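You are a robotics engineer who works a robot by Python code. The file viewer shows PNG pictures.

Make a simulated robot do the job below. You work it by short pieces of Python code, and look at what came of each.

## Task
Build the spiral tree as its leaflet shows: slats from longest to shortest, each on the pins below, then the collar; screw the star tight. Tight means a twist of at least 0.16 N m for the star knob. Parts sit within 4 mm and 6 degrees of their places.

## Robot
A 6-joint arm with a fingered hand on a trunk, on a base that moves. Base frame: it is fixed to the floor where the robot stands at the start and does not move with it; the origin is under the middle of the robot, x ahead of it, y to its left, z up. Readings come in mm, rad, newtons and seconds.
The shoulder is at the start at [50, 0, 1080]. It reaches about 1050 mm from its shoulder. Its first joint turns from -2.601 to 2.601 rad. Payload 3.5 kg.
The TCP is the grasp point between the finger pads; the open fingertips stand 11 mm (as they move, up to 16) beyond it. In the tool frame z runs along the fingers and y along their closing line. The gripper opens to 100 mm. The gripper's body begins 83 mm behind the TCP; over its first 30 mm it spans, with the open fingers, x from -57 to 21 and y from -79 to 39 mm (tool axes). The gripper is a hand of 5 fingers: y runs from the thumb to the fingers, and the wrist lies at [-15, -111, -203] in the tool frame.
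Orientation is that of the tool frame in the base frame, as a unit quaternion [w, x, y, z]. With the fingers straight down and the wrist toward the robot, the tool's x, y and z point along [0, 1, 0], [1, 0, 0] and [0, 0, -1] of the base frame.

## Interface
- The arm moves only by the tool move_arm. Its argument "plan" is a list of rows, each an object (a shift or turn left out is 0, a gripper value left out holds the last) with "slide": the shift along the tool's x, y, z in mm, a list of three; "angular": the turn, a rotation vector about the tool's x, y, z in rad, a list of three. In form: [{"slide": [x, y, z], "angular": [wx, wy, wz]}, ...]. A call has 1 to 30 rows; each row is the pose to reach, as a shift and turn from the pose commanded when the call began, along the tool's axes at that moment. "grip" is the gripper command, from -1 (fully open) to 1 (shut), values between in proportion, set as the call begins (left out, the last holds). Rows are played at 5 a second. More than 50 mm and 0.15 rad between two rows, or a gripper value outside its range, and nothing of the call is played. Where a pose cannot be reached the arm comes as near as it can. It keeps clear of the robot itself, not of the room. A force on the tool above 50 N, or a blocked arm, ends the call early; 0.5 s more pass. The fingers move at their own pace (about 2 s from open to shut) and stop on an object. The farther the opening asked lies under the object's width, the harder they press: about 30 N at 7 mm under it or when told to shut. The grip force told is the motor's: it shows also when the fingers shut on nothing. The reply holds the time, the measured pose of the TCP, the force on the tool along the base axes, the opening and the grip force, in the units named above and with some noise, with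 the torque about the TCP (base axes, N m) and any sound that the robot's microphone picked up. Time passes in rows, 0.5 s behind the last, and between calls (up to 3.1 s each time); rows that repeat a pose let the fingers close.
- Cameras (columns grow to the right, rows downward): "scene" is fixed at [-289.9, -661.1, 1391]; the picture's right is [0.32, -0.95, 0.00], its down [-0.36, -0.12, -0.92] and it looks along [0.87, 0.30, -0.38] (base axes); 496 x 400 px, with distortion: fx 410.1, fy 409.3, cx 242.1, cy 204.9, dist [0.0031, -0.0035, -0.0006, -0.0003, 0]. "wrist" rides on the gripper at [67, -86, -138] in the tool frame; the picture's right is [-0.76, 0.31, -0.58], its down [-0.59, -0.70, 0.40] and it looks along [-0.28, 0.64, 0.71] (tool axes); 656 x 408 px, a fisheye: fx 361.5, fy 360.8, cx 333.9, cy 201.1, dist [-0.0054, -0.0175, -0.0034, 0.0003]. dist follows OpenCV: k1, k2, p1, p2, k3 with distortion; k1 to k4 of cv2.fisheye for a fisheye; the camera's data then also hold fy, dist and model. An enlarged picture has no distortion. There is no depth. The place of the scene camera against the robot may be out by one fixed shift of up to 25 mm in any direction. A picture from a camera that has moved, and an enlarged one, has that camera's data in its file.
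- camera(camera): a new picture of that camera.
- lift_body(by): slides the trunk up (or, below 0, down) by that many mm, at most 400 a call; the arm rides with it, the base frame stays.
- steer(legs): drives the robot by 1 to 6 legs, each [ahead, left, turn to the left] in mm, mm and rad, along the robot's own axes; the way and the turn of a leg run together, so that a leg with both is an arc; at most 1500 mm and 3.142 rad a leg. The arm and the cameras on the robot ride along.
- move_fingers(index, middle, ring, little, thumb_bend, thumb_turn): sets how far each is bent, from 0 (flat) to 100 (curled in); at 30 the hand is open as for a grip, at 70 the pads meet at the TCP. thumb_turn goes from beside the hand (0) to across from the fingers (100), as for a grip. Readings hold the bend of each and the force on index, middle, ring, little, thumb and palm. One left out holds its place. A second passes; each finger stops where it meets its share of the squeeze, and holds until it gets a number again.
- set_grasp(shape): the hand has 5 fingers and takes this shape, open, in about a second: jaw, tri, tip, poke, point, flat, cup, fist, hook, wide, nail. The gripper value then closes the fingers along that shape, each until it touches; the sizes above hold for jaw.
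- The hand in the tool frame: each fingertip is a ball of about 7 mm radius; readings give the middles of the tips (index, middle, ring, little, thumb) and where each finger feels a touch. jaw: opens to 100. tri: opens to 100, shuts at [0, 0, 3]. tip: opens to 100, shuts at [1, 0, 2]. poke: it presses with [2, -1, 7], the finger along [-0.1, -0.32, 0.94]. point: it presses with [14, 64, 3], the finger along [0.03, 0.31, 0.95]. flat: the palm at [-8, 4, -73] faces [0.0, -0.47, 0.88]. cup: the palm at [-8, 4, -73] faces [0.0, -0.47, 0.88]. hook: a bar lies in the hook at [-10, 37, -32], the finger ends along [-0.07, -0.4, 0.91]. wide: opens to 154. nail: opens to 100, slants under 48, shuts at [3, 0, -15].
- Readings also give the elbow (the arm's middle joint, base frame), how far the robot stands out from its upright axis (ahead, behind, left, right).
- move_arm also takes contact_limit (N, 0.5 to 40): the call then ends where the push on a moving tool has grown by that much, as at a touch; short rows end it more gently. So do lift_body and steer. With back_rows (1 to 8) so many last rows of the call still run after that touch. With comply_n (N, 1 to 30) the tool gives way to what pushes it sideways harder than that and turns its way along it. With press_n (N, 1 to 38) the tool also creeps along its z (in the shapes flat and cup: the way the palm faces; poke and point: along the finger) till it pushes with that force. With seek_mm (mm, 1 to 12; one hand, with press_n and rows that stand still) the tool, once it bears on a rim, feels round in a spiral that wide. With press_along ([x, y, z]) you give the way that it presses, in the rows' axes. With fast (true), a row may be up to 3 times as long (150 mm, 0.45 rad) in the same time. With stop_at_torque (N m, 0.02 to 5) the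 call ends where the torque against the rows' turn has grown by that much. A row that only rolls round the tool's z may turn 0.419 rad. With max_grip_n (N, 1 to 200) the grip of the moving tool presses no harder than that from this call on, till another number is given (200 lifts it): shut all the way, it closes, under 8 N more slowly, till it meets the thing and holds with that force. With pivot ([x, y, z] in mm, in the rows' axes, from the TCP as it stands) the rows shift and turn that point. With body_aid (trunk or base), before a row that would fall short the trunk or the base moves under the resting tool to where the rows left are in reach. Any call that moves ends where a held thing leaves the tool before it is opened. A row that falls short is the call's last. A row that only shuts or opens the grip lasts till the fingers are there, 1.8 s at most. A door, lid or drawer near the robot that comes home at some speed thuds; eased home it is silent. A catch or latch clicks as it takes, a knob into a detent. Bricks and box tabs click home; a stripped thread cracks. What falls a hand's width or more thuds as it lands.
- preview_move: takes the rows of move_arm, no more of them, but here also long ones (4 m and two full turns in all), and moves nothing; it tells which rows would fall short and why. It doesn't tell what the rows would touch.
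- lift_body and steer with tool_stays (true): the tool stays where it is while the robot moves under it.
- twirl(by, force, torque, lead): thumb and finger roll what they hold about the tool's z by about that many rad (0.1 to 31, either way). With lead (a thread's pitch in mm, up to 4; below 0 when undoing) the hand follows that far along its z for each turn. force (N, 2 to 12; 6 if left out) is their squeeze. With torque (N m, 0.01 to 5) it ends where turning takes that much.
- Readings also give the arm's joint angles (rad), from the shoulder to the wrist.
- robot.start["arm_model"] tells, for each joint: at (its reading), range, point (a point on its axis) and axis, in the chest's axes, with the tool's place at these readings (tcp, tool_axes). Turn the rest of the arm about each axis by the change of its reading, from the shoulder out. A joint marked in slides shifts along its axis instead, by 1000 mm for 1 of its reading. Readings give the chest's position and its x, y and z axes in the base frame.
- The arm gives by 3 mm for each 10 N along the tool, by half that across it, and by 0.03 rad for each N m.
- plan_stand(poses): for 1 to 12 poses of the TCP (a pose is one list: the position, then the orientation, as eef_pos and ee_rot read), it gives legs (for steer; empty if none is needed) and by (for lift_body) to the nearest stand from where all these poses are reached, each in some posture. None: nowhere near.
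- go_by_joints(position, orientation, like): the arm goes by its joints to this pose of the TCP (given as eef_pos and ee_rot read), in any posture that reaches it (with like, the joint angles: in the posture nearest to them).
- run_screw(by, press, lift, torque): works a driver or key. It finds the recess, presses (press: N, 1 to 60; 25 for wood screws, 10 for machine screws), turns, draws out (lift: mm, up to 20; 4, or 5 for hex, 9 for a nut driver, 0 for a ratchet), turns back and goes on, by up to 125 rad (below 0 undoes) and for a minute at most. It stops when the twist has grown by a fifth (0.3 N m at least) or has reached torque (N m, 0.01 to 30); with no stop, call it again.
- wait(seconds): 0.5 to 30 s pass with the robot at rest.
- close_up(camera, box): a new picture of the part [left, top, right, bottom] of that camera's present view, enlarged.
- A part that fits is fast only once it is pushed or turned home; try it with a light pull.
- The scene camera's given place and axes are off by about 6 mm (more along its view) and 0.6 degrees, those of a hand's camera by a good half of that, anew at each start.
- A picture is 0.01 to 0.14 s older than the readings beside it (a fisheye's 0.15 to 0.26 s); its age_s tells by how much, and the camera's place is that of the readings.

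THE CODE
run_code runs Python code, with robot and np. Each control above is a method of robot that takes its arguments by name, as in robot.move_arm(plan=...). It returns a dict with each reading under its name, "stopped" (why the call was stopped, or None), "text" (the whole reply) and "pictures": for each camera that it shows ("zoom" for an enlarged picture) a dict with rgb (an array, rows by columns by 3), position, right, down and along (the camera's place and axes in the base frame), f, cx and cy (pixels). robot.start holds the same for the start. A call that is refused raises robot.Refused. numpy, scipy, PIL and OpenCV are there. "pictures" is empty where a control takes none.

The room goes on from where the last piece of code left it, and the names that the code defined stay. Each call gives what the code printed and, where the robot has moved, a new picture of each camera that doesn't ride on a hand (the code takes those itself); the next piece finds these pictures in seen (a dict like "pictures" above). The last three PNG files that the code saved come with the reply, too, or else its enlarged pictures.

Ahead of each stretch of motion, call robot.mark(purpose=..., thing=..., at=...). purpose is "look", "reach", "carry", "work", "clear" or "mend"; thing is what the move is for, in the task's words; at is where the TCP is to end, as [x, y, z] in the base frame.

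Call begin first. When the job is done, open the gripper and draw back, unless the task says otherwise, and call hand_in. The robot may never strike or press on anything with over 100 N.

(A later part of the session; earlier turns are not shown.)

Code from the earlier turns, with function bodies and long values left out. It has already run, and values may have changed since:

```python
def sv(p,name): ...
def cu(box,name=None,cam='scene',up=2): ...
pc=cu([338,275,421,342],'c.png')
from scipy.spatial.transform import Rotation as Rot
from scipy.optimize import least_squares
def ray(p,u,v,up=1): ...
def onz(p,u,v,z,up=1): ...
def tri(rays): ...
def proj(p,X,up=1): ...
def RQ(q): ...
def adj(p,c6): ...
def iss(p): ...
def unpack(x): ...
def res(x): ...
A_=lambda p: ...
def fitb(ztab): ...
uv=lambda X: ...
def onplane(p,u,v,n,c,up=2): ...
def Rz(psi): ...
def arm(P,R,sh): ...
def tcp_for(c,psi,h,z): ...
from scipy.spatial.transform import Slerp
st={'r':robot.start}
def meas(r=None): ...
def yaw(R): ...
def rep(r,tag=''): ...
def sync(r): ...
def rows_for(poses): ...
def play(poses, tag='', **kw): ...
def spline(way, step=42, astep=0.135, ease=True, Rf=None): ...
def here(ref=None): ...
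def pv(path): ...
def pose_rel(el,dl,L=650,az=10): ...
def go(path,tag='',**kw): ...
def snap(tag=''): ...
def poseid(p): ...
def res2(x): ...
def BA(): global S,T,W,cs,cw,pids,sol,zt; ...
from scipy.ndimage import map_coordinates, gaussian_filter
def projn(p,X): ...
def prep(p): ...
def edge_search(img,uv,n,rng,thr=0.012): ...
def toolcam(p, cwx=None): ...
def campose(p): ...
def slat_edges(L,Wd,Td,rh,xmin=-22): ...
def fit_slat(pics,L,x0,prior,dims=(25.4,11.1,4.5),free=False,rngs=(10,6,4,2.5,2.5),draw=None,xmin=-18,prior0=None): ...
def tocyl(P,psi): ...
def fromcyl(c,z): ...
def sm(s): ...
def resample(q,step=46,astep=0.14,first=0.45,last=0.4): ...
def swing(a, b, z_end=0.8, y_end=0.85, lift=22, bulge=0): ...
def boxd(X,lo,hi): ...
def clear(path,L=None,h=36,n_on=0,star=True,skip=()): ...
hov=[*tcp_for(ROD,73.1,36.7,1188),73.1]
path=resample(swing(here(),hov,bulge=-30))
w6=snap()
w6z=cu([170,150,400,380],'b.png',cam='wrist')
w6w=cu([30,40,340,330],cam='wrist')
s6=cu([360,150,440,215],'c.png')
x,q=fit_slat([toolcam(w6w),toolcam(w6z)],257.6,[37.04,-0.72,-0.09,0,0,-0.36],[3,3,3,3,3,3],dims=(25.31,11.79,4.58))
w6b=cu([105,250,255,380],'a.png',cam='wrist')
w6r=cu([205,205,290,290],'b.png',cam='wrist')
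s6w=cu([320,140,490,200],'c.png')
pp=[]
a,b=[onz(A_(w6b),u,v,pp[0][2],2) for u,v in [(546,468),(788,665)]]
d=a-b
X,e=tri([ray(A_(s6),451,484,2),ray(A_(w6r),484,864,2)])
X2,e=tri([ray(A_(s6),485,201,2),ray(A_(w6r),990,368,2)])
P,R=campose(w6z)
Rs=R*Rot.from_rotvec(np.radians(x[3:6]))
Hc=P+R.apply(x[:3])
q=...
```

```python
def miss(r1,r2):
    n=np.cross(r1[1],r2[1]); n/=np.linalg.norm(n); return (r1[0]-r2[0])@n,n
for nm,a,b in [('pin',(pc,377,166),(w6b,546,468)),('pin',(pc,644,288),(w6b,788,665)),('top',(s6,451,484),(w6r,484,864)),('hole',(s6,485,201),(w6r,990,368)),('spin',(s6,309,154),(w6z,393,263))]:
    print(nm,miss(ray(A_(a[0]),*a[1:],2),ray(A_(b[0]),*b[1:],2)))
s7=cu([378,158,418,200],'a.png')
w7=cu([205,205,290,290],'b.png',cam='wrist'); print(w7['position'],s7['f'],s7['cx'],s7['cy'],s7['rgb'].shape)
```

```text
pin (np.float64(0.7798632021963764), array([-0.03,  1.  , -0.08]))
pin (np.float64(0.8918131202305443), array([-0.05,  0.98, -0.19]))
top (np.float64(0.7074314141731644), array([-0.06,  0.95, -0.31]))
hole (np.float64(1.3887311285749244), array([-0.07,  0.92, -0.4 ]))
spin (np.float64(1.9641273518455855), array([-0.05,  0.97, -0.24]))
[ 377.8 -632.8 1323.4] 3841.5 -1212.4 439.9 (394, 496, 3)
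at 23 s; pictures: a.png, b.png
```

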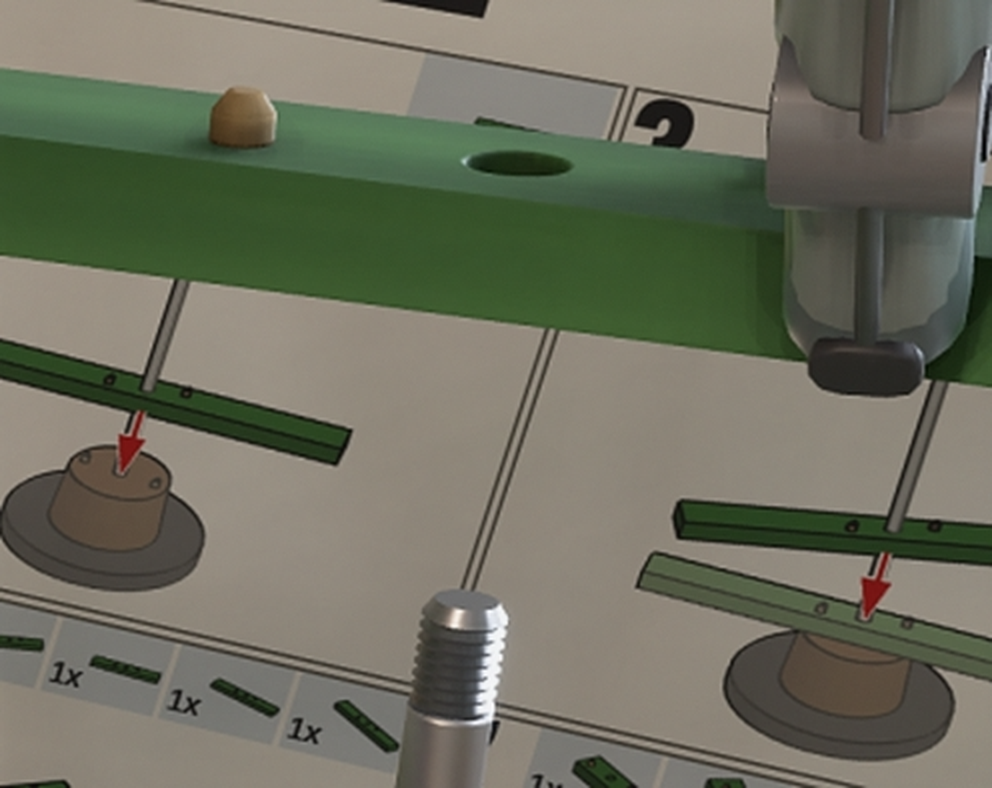

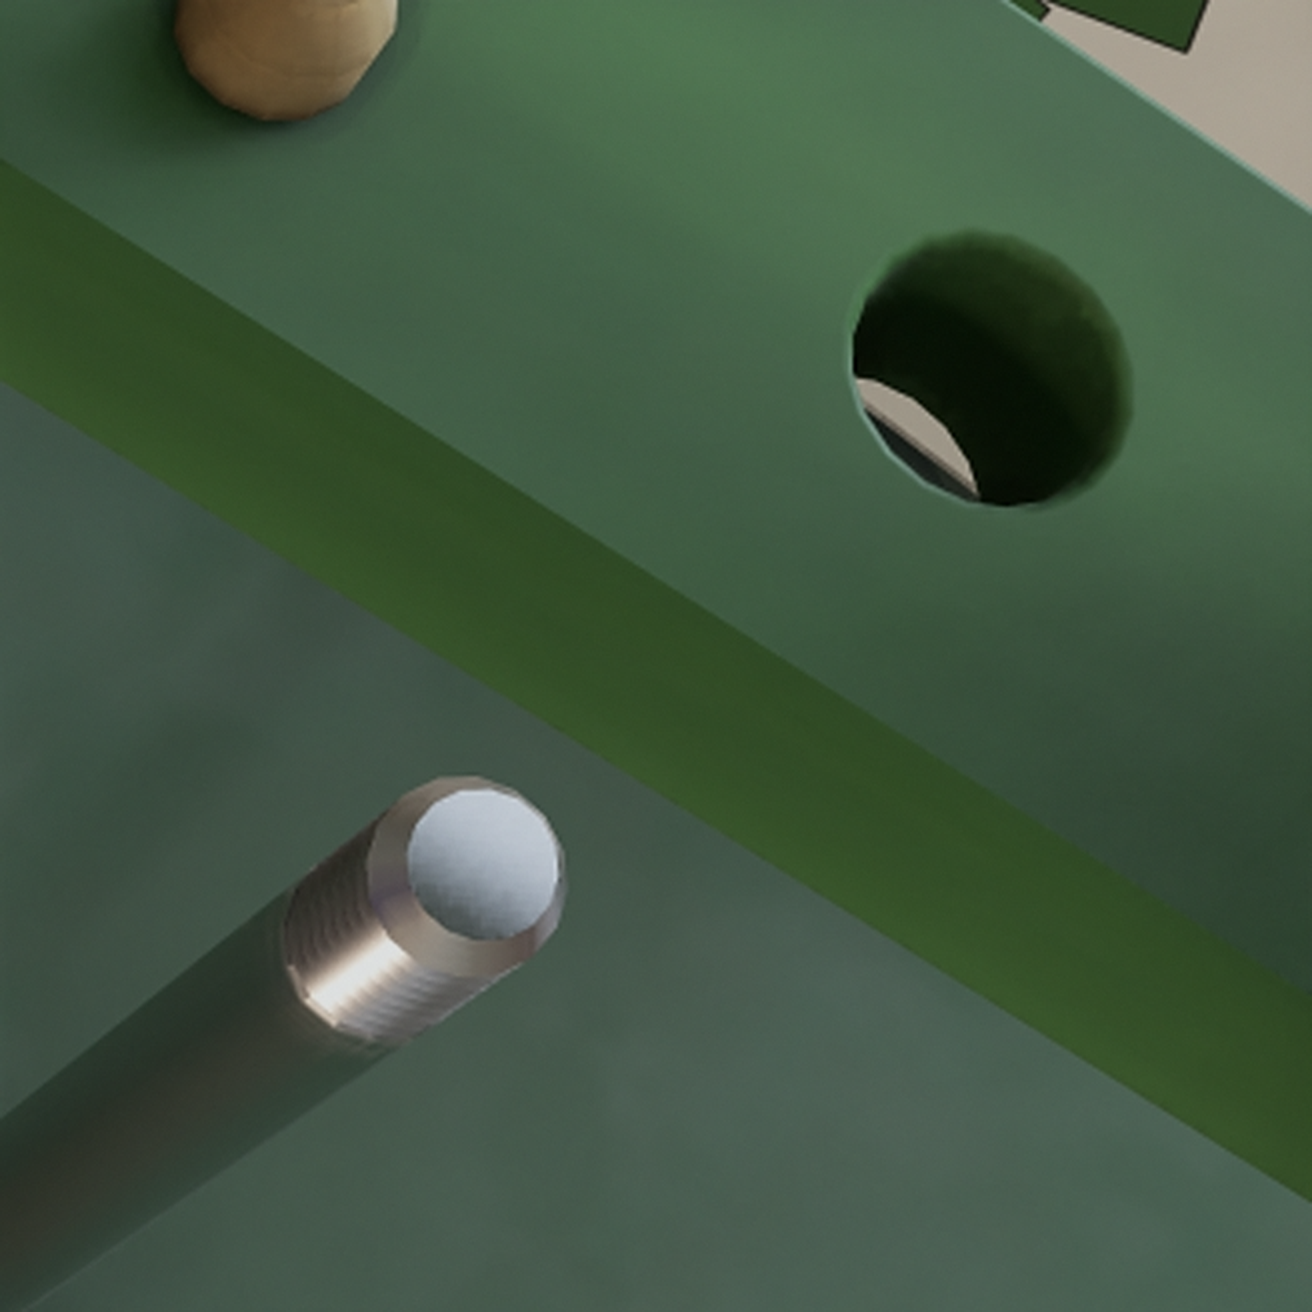

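```python
PIN0=63.0
def tool_for(xs,hole,psi):
    # tool pose that puts the held slat level with its hole top at 'hole'
    R=Rz(psi)*Rot.from_rotvec(np.radians(xs[3:6])).inv(); return np.array(hole,float)-R.apply(xs[:3]),R
xs=np.array([37.25,1.0,1.3,1.1,-2.88,0.45])
Pm,Rm=campose(w6z); offP=Pm-st['P']; offR=Rm*st['R'].inv(); print(offP,np.degrees(offR.as_rotvec()))
Pt,Rt=tool_for(xs,[448.6,-686.0,1142.1+12+6],PIN0+10)
def lin(P1,R1,fr):
    sl=Slerp([0,1],Rot.concatenate([st['R'],R1])); return [(st['P']+(P1-st['P'])*f,sl(f)) for f in fr]
r=go(lin(Pt-offP,Rt,[0.4,0.8,1,1,1]))
w8=snap(); Pm,Rm=campose(w8); print(Pm,Pm-Pt,np.degrees((Rm*Rt.inv()).as_rotvec()),r['touch'])
w8z=cu([170,150,400,380],'a.png',cam='wrist'); w8w=cu([30,40,340,330],cam='wrist'); s8=cu([378,170,418,212],'b.png')
x8,q=fit_slat([toolcam(w8w),toolcam(w8z)],257.6,x[:6],[3,3,3,3,3,3],dims=(25.31,11.79,4.58)); print(x8,q,Pm+Rm.apply(x8[:3]))
w8b=cu([105,220,275,380],'c.png',cam='wrist')
```

```text
[ 1.92 -0.42 -3.  ] [ 0.21 -0.2  -0.19]
 t 24.2 P [ 436.  -722.4 1159.4] dP [ 0.9  -1.38 -3.11] dR [ 0.12 -0.21  0.04] yaw 73.5 F [-0.8, 0.3, -0.6] T [0.01, 0.0, -0.05] w 20.9 gf 19.9 
[ 436.72 -721.38 1159.38] [-0.3   0.06 -0.14] [ 0.22 -0.39 -0.  ] [[8.1, 12.6, 4.4], [-8.7, 13.0, 3.3], None, None, [0.1, -12.9, 2.3]]
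[ 37.2    1.33   1.58   1.08  -3.08   0.53  25.31  11.79   4.58 257.6 ] {0: (104, 0.99), 1: (109, 1.0), 2: (108, 1.0), 3: (14, 1.0), 4: (95, 0.94)} [ 448.61 -686.08 1159.91]
at 24 s; pictures: scene, a.png, b.png, c.png
```

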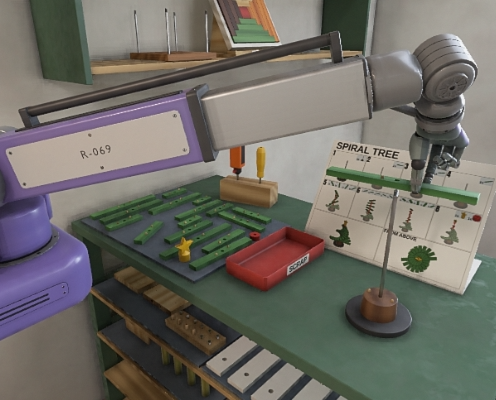

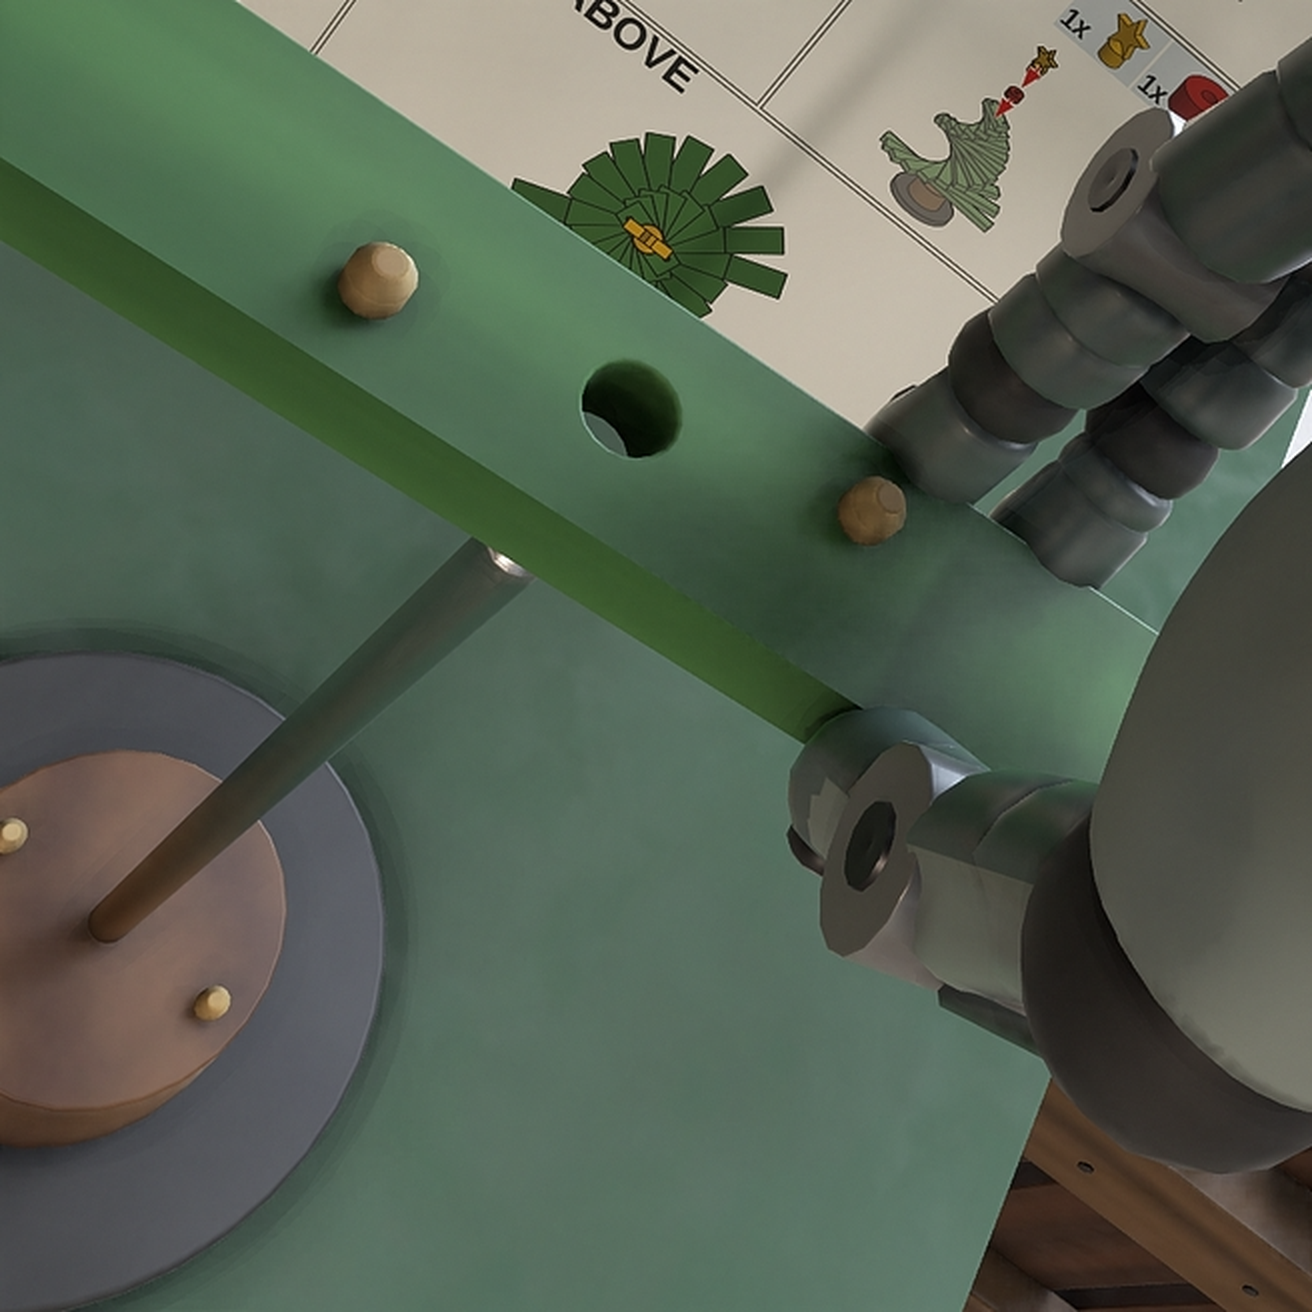

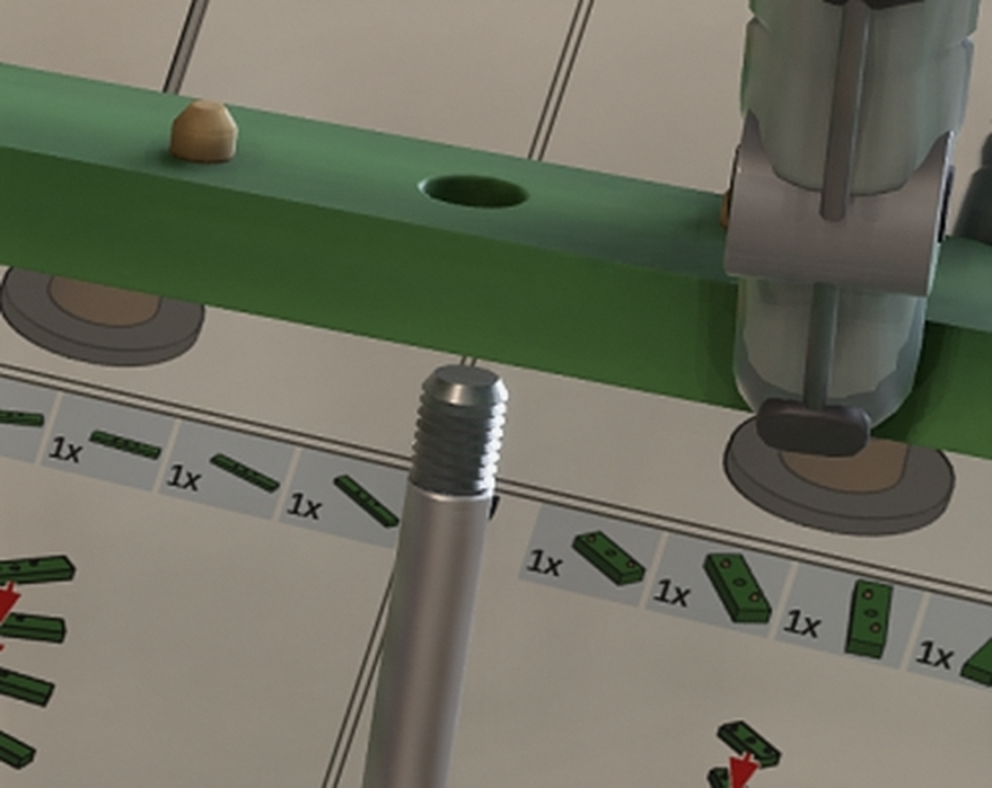

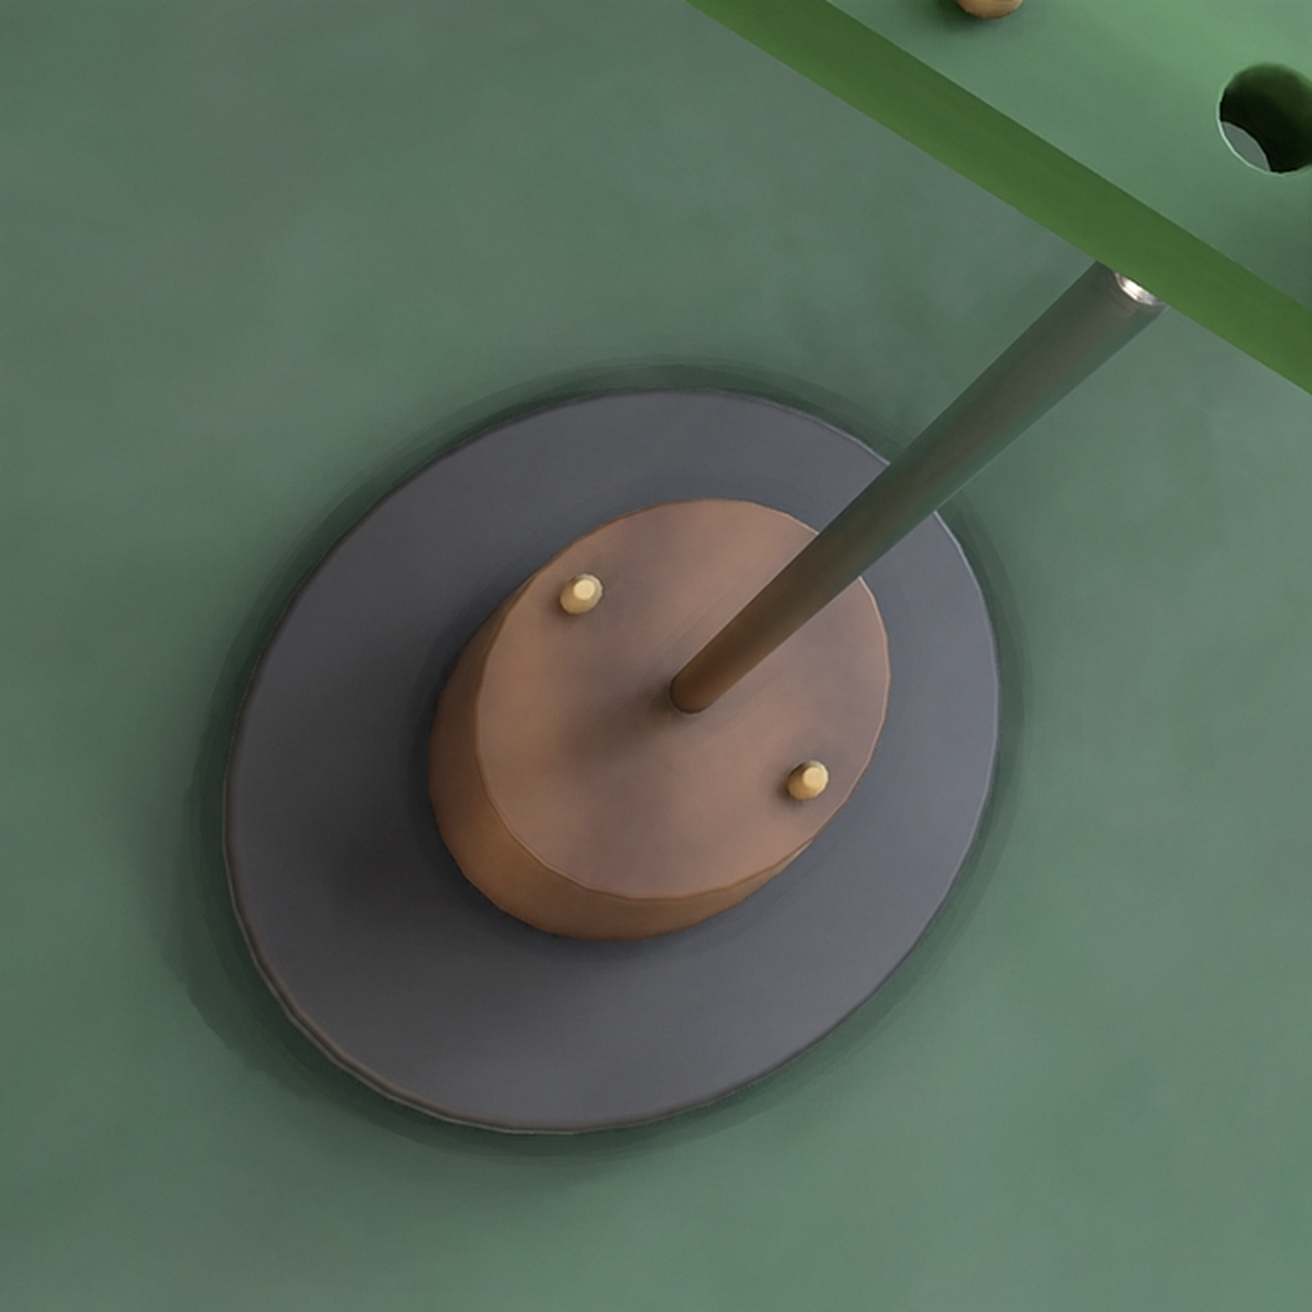

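```python
a,b=[onz(A_(w8b),u,v,919,2) for u,v in [(584,591),(812,775)]]; d=a-b; print((a+b)/2,np.linalg.norm(d),np.degrees(np.arctan2(d[1],d[0])))
def rod_line(p,c,z0,z1,rr=4.0,n=60):
    # lateral offset (mm) of the rod from the vertical through c, across the view, as a function of height
    img=prep(p); zs=np.linspace(z0,z1,n); hv=np.array([c[0],c[1]])-p['position'][:2]; hv/=np.linalg.norm(hv); lat=np.array([-hv[1],hv[0],0])
    X=np.stack([np.full(n,c[0]),np.full(n,c[1]),zs],1); off=np.zeros(n); co=np.zeros(2)
    # coarse: best common shift
    best=(-1,0)
    for s_ in np.arange(-5,5.01,0.2):
        sc=0
        for sg in (-1,1):
            a=projn(p,X+lat*(s_+sg*rr-0.35)); b=projn(p,X+lat*(s_+sg*rr+0.35))
            g=np.linalg.norm(np.stack([map_coordinates(img[...,k],[a[:,1],a[:,0]],order=1,mode='nearest')-map_coordinates(img[...,k],[b[:,1],b[:,0]],order=1,mode='nearest') for k in range(3)],1),axis=1)
            sc+=np.sqrt(np.minimum(g,0.2)).mean()
        best=max(best,(sc,s_))
    out=[]
    for sg in (-1,1):
        a=projn(p,X+lat*(best[1]+sg*rr)); nn=projn(p,X+lat*(best[1]+sg*rr+1))-a; tg=projn(p,X+lat*(best[1]+sg*rr)+[0,0,1])-a; tg/=np.linalg.norm(tg,axis=1)[:,None]
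        n_=np.stack([-tg[:,1],tg[:,0]],1); k=(nn*n_).sum(1); d,ok=edge_search(img,a,n_,max(3,0.8*np.abs(k).mean()),thr=0.01); out.append(np.where(ok,best[1]+sg*rr+d/k,np.nan))
    mid=(out[0]+out[1])/2; wd=out[1]-out[0]; ok=np.isfinite(mid)&(np.abs(wd-np.nanmedian(wd))<0.5)
    so=least_squares(lambda v:(v[0]+v[1]*(zs[ok]-1142)/100-mid[ok])/0.1,[best[1],0],loss='cauchy')
    return so.x,lat[:2],np.nanmedian(wd),ok.sum()
RC=[448.6,-686.0]
print(rod_line(A_(w6b),RC,925,1125)); print(rod_line(A_(w8b),RC,925,1120))
r=rep(robot.wait(seconds=0.5)); w9b=cu([105,220,275,380],cam='wrist'); Pm,Rm=campose(w9b); print(Pm,Pm+Rm.apply(x8[:3]))
print(rod_line(A_(w9b),RC,925,1120)); s9=cu([378,170,418,212],'b.png'); w9z=cu([170,150,400,380],'a.png',cam='wrist')
```

```text
[ 448.21 -687.67  919.  ] 49.06130763063479 63.1978735466646
(array([0., 0.]), array([0.62, 0.79]), np.float64(7.725622686248788), np.int64(60))
(array([-2.  , -0.18]), array([0.52, 0.86]), np.float64(7.715741976642483), np.int64(60))
 t 24.7 P [ 436.5 -722.6 1159. ] dP [ 1.4  -1.58 -3.51] dR [ 0.12 -0.21  0.04] yaw 73.5 F [0.3, 0.0, -0.7] T [0.0, 0.0, 0.01] w 20.9 gf 20.2 
[ 437.22 -722.5  1159.59] [ 449.14 -687.21 1160.1 ]
(array([-2.64,  0.  ]), array([0.51, 0.86]), np.float64(7.627994792264257), np.int64(60))
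at 25 s; pictures: scene, b.png, a.png
```

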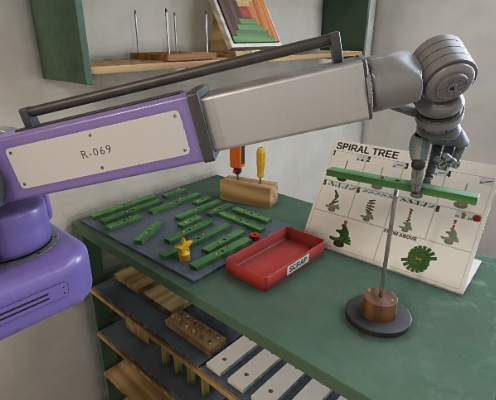

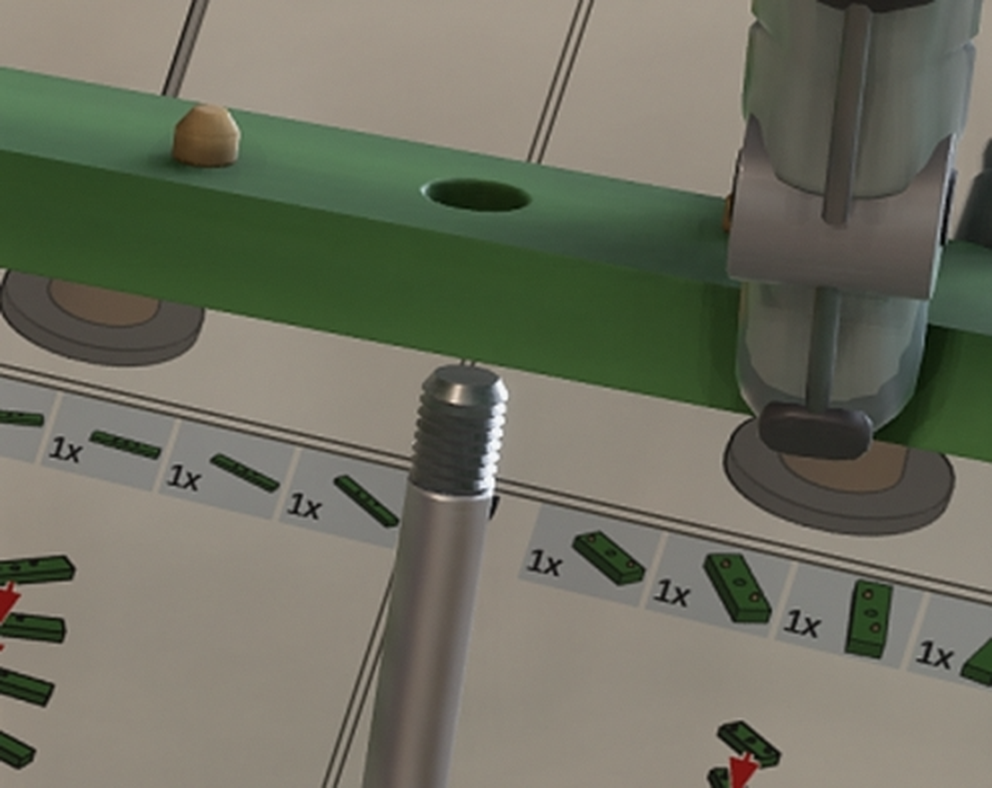

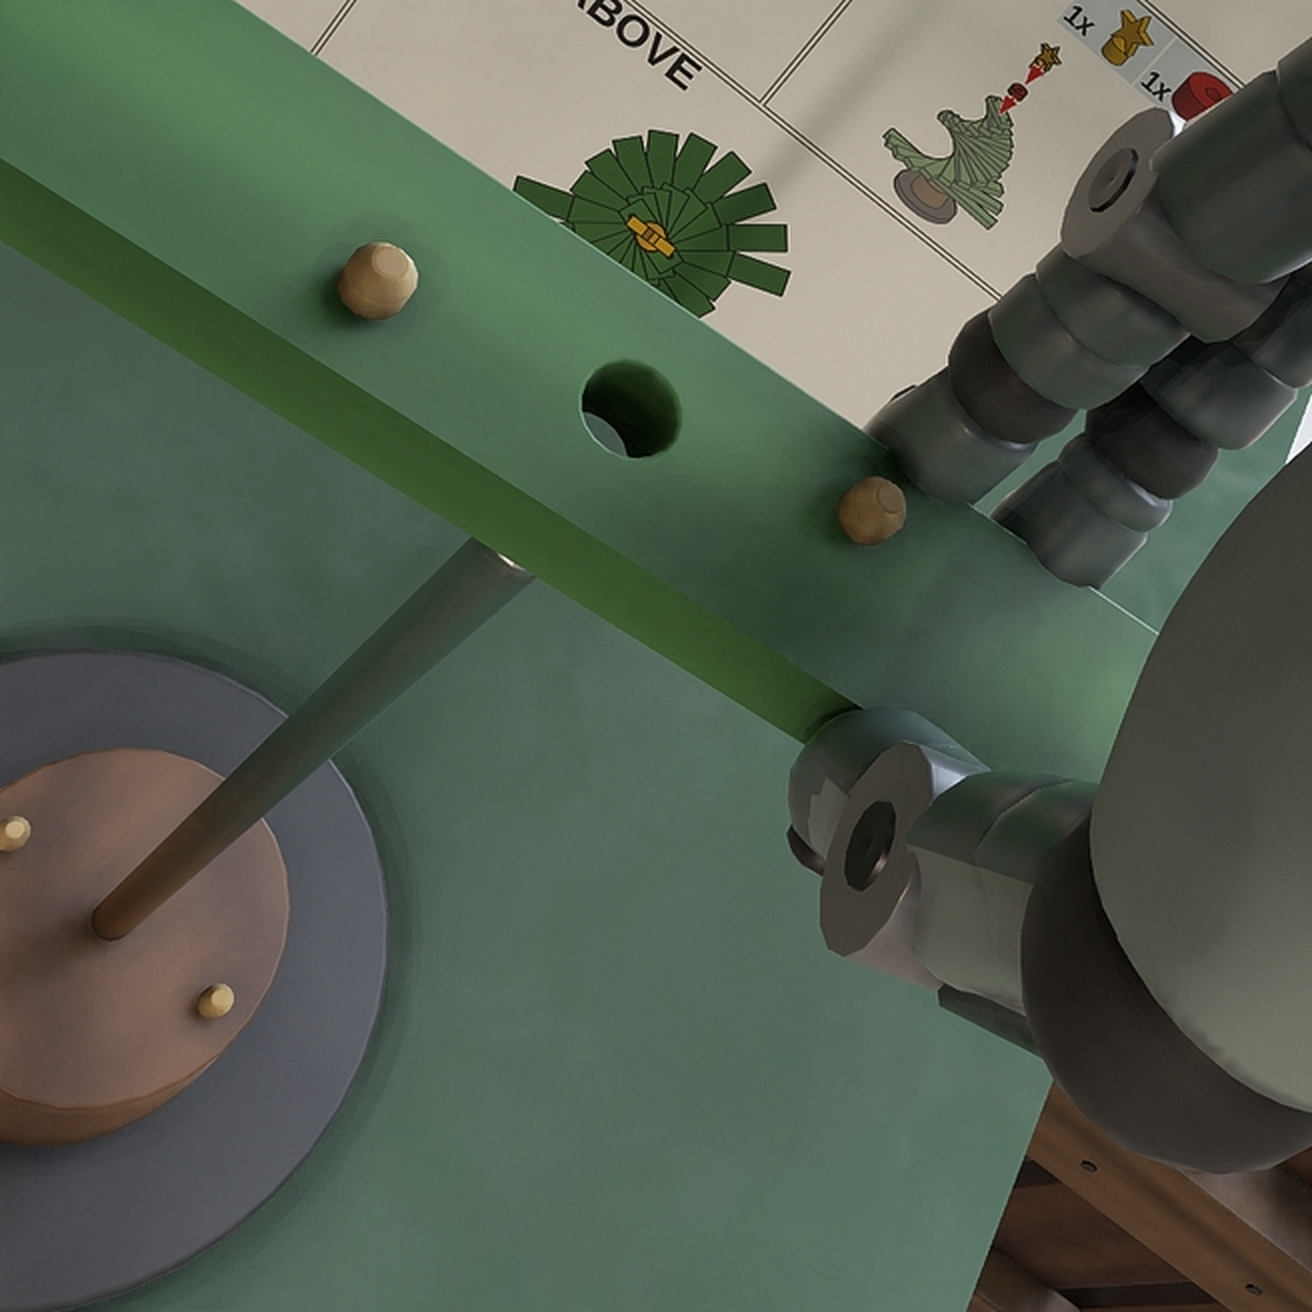

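```python
r=play(lin(st['P']+[-1.75,-1.15,-3.5],st['R'],[0.8,1,1,1,1]))
def wrist_lat(xs):
    p=cu([105,220,275,380],cam='wrist'); Pm,Rm=campose(p); Hc=Pm+Rm.apply(xs[:3])
    v,lat,wd,n=rod_line(A_(p),Hc,925,min(1120,Hc[2]-40)); return Hc,v,lat,wd,n
print(wrist_lat(x8))
s10=cu([378,170,418,212],'b.png'); w10z=cu([170,150,400,380],'a.png',cam='wrist')
```

```text
t 25.8 P [ 434.5 -723.1 1157.6] dP [ 1.15 -0.93 -1.41] dR [ 0.12 -0.21  0.04] yaw 73.5 F [-0.5, -0.2, -0.6] T [0.0, -0.02, 0.02] w 21.0 gf 19.8 
(array([ 447.4 , -687.52, 1156.92]), array([ 0.44, -0.07]), array([0.52, 0.86]), np.float64(7.621650458884773), np.int64(60))
at 26 s; pictures: scene, b.png, a.png
```

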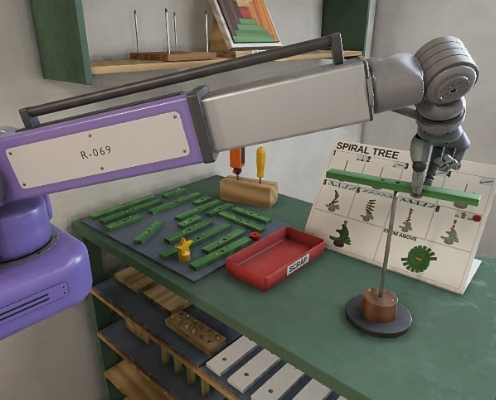

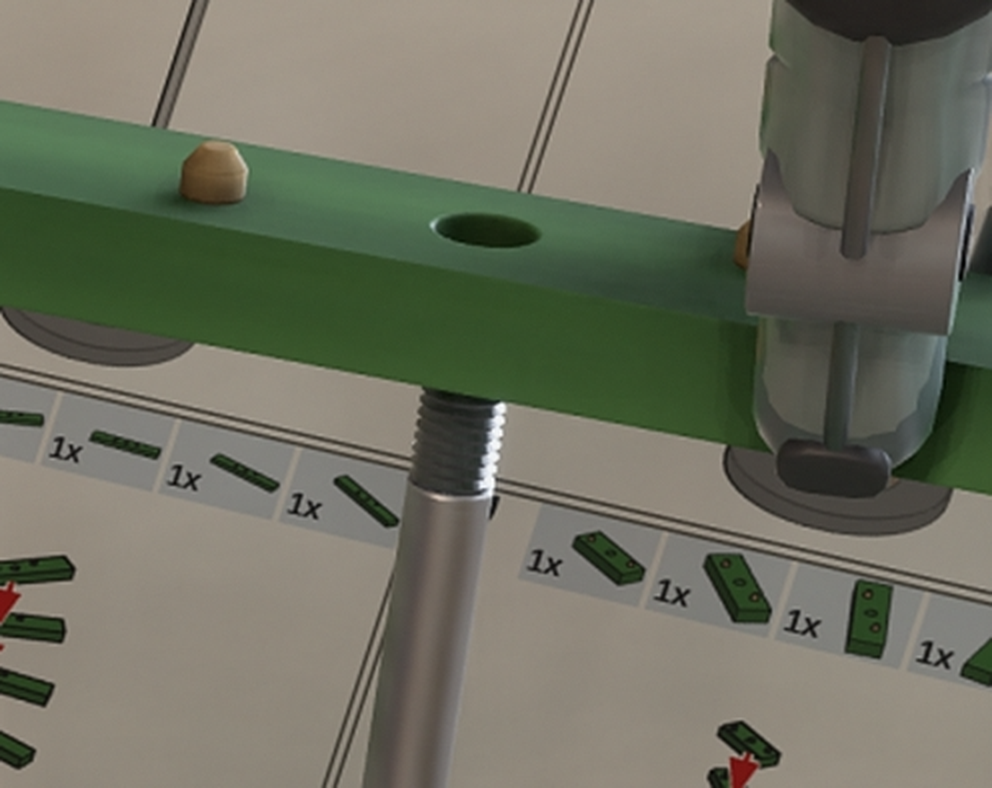

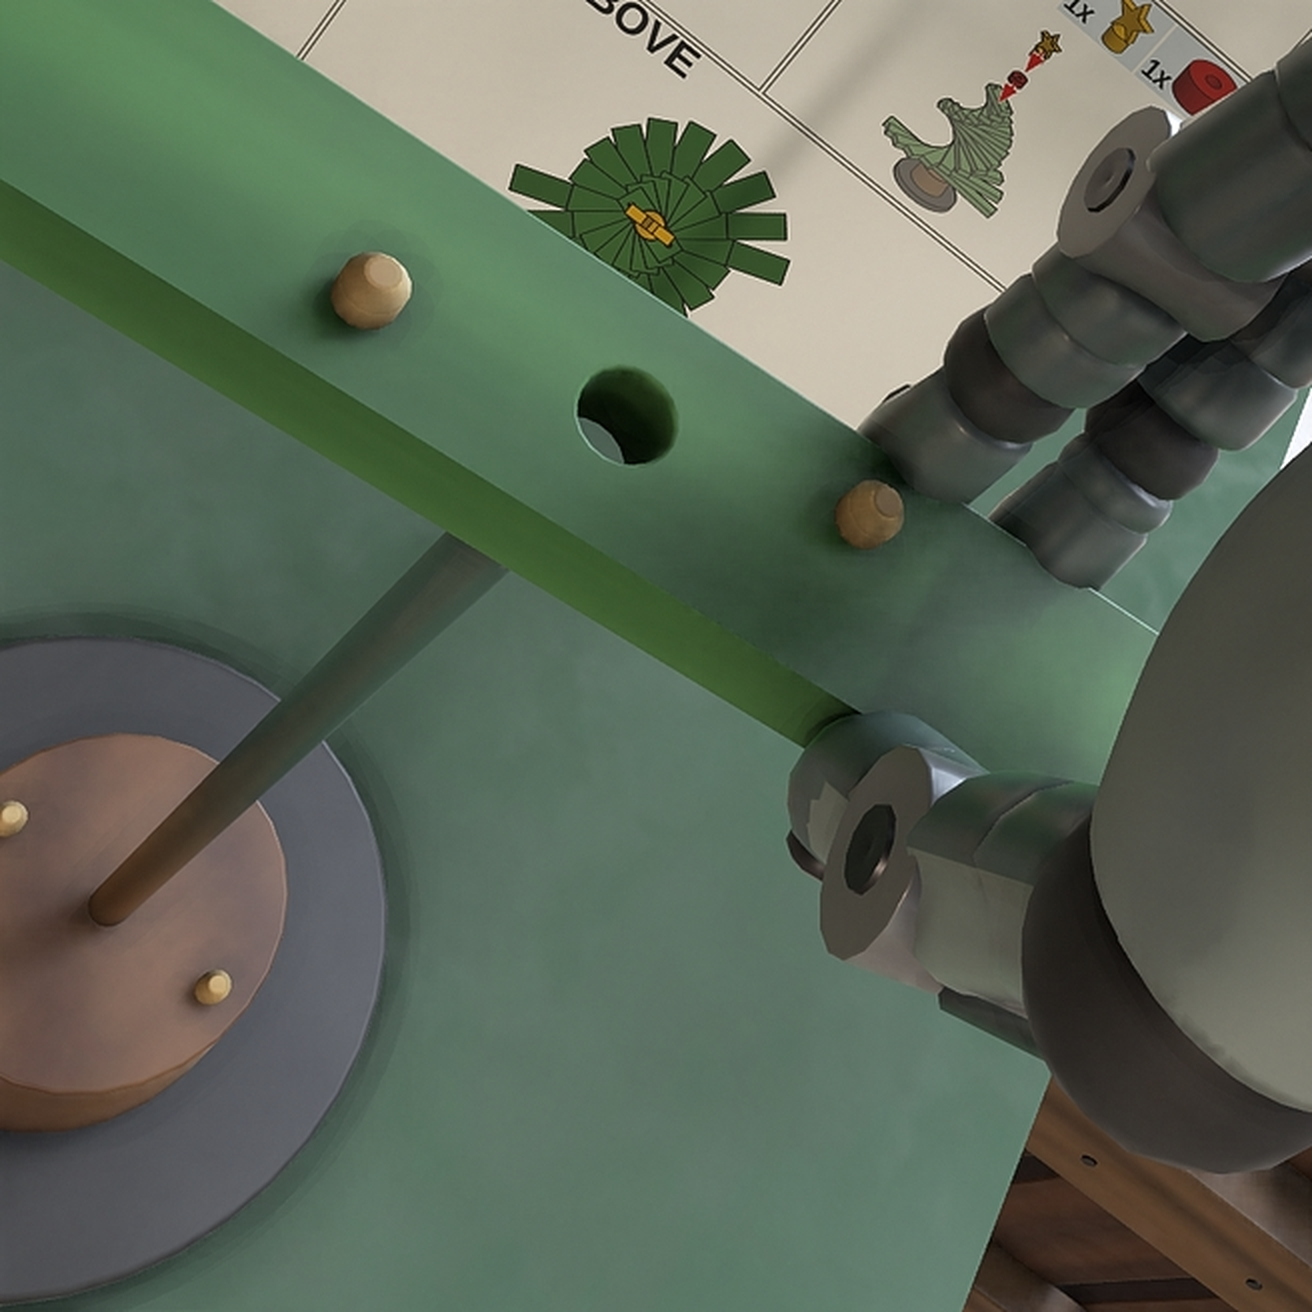

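```python
DIM=(25.31,11.79,4.58); KS=257.6/260
def held(L,x0,draw=None,prior=(3,3,3,3,3,3),rngs=(10,6,4,2.5,2.5)):
    pz=cu([170,150,400,380],cam='wrist'); pw=cu([30,40,340,330],cam='wrist')
    x,q=fit_slat([toolcam(pw),toolcam(pz)],L*KS,x0[:6],prior,dims=DIM,draw=draw,rngs=rngs)
    Pm,Rm=campose(pz); Rs=Rm*Rot.from_rotvec(np.radians(x[3:6]))
    print('held',x[:6],q,'hole',Pm+Rm.apply(x[:3]),'tilt',np.degrees((Rz(yaw(Rs)).inv()*Rs).as_rotvec())[:2],'yaw %.1f'%yaw(Rs))
    return x[:6],Pm,Rm
x10,Pm,Rm=held(260,x8); print(wrist_lat(x10)); print(st['r']['touch'],st['r']['finger forces'])
def level(xs,Rm,psi,shift):
    # commanded pose that levels the slat about its hole's middle and shifts it
    Rs=Rm*Rot.from_rotvec(np.radians(xs[3:6])); dR=Rz(psi)*Rs.inv(); piv=st['R'].apply(xs[:3]+[0,0,6])
    return st['P']+piv-dR.apply(piv)+shift,dR*st['R']
Pt,Rt=level(x10,Rm,73,np.zeros(3))
path=[(Pt+[0,0,-z],Rt) for z in (1,3,5,7,10,14,19,25,25)]
r=play(path,contact_limit=2.5)
x11,Pm,Rm=held(260,x10); print(wrist_lat(x11))
s11=cu([370,170,426,225],'b.png'); w11z=cu([170,150,400,380],'a.png',cam='wrist')
```

```text
held [37.21  0.57  1.71  0.78 -3.02 -0.26] {0: (107, 1.0), 1: (108, 1.0), 2: (107, 1.0), 3: (14, 1.0), 4: (94, 0.95)} hole [ 446.68 -687.28 1156.77] tilt [-0.6   0.18] yaw 73.7
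(array([ 446.68, -687.28, 1156.77]), array([ 0.59, -0.08]), array([0.52, 0.86]), np.float64(7.562891082645911), np.int64(60))
[[8.2, 13.4, 4.6], [-9.5, 12.6, 3.1], None, None, [-0.2, -12.9, 3.3]] [8.4, 8.7, 0.1, 0.1, 16.9, 0.0]
 t 27.6 P [ 432.1 -723.8 1148.8] dP [-0.87 -1.78 14.67] dR [ 0.13 -0.24 -0.07] yaw 72.7 F [-0.5, -1.2, -0.3] T [0.01, 0.01, 0.0] w 20.9 gf 20.0 STOP stopped in row 6: the force on the tool changed by as much as was asked; the commanded pose now lies on the row's line, as far along as the tool got
held [36.71 -0.09 -3.27 -3.   -4.16 -1.02] {0: (14, 0.64), 1: (52, 0.98), 2: (37, 0.62), 3: (2, 0.5), 4: (89, 0.87)} hole [ 444.37 -688.65 1154.75] tilt [-3.86 -1.39] yaw 73.5
(array([ 444.37, -688.65, 1154.75]), array([2.18, 0.16]), array([0.55, 0.84]), np.float64(7.420133227115182), np.int64(58))
at 28 s; pictures: scene, b.png, a.png
```

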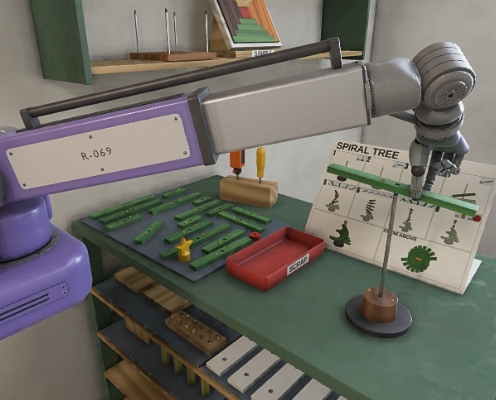

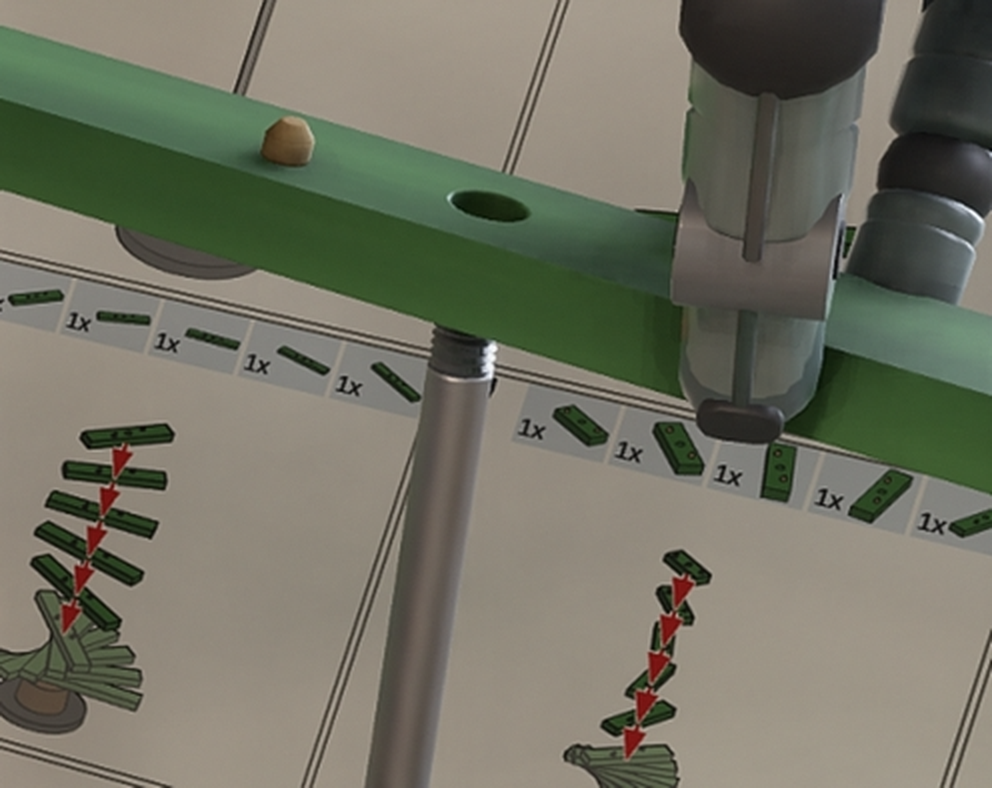

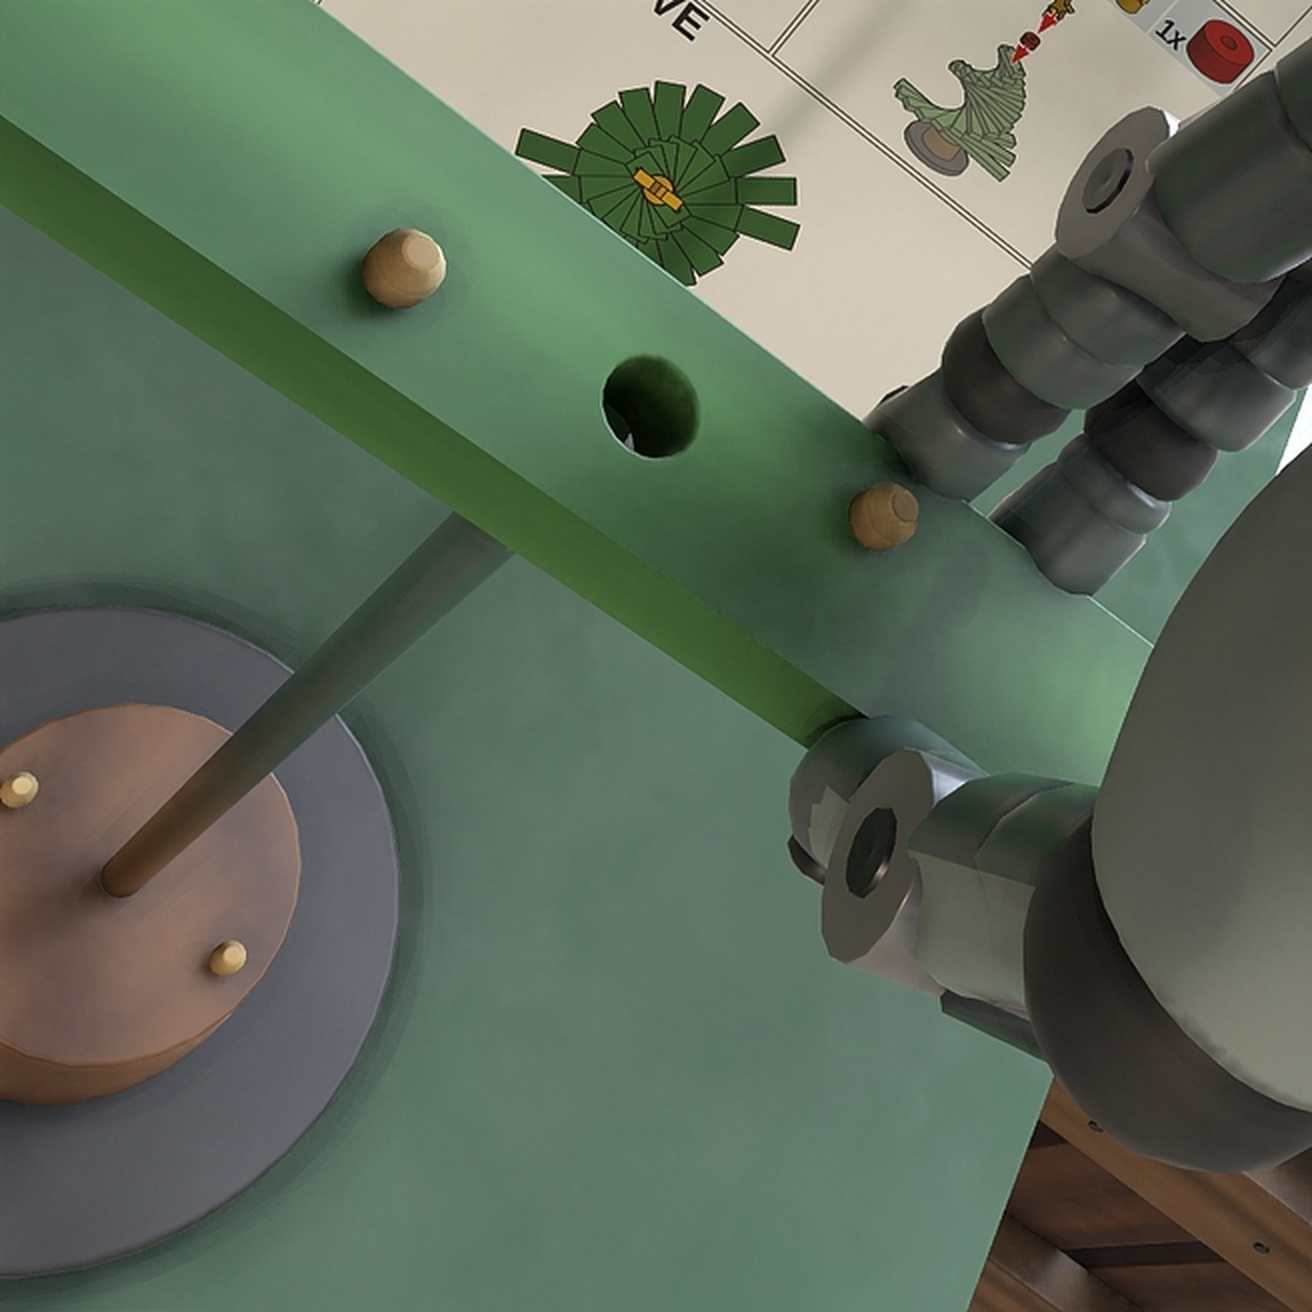

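```python
x11,Pm,Rm=held(260,[37,0.5,-3.3,0.8,5,-0.3],draw='a.png',rngs=(14,8,5,3,2.5)); Hc,v,lat,wd,n=wrist_lat(x11); print(v,lat)
Rs=Rm*Rot.from_rotvec(np.radians(x11[3:6])); print('bottom-top',Rs.apply([0,0,11.8]))
def scene_off(p,u,v,x=448.6): return onplane(A_(p),u,v,np.array([1.,0,0]),x)
print('rod',scene_off(s9,464,372),'ring',scene_off(s9,452,494),scene_off(s10,452,494),scene_off(s11,461,377))
print('hole',scene_off(s9,476,195),scene_off(s10,486,230),scene_off(s11,489,206))
print('thumb',scene_off(s9,816,431,410),scene_off(s10,834,468,410),scene_off(s11,740,421,410))
w11r=cu([235,200,300,265],'b.png',cam='wrist'); print(st['r']['text'])
```

```text
held [36.72 -0.   -2.75 -0.04  3.5  -0.75] {0: (103, 0.94), 1: (109, 1.0), 2: (108, 1.0), 3: (14, 1.0), 4: (92, 0.97)} hole [ 444.48 -688.64 1154.22] tilt [-0.94  6.29] yaw 73.5
[2.11 0.16] [0.55 0.84]
bottom-top [  0.55   1.18 -11.73]
rod [ 448.6  -685.67 1142.22] ring [ 448.6  -686.25 1129.79] [ 448.6  -686.25 1129.79] [ 448.6  -686.12 1129.75]
hole [ 448.6  -684.37 1159.94] [ 448.6  -685.72 1156.58] [ 448.6  -686.37 1152.63]
thumb [ 410.   -713.76 1153.51] [ 410.   -715.75 1150.21] [ 410.   -715.49 1142.09]
clock: 27.6
eef_pos: [432.1, -723.8, 1148.8]
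ee_rot: [-0.01, 0.805, 0.592, 0.024]
ft_force: [-0.5, -1.2, -0.3]
ft_torque: [0.01, 0.01, 0.0]
width: 20.9
grip_force: 20.0
shape: tri
bend: [63.0, 62.0, 100.0, 100.0, 61.0, 100.0]
finger forces: [9.2, 8.3, 0.0, 0.0, 17.3, 0.1]
fingertips: [[8.5, 17.4, 4.0], [-8.8, 16.3, 3.0], [-23.0, -18.7, -55.3], [-32.6, -16.9, -63.4], [-0.5, -18.0, 2.6]]
touch: [[7.4, 12.7, 3.9], [-9.3, 12.7, 2.6], -, -, [0.5, -12.8, 2.6]]
joint angles: [0.904, 1.785, 0.0, 0.19, 0.574, -1.454, -0.967]
elbow: [292.0, -617.7, 1332.6]
joints allow a turn about the tool's z of: [2.618, -0.175]
trunk travel left (down, up): [-703.0, 7.0]
robot x, y, heading: [102.1, -57.7, -0.407]
stands out: [622.0, 341.0, 315.0, 571.0]
chest position: [103.6, -59.5, 1208.2]
chest axes: [[0.917, -0.3989, -0.0004], [0.3989, 0.917, 0.0006], [0.0001, -0.0007, 1.0]]
stopped in row 6: the force on the tool changed by as much as was asked; the commanded pose now lies on the row's line, as far along as the tool got
at 28 s; pictures: a.png, b.png
```

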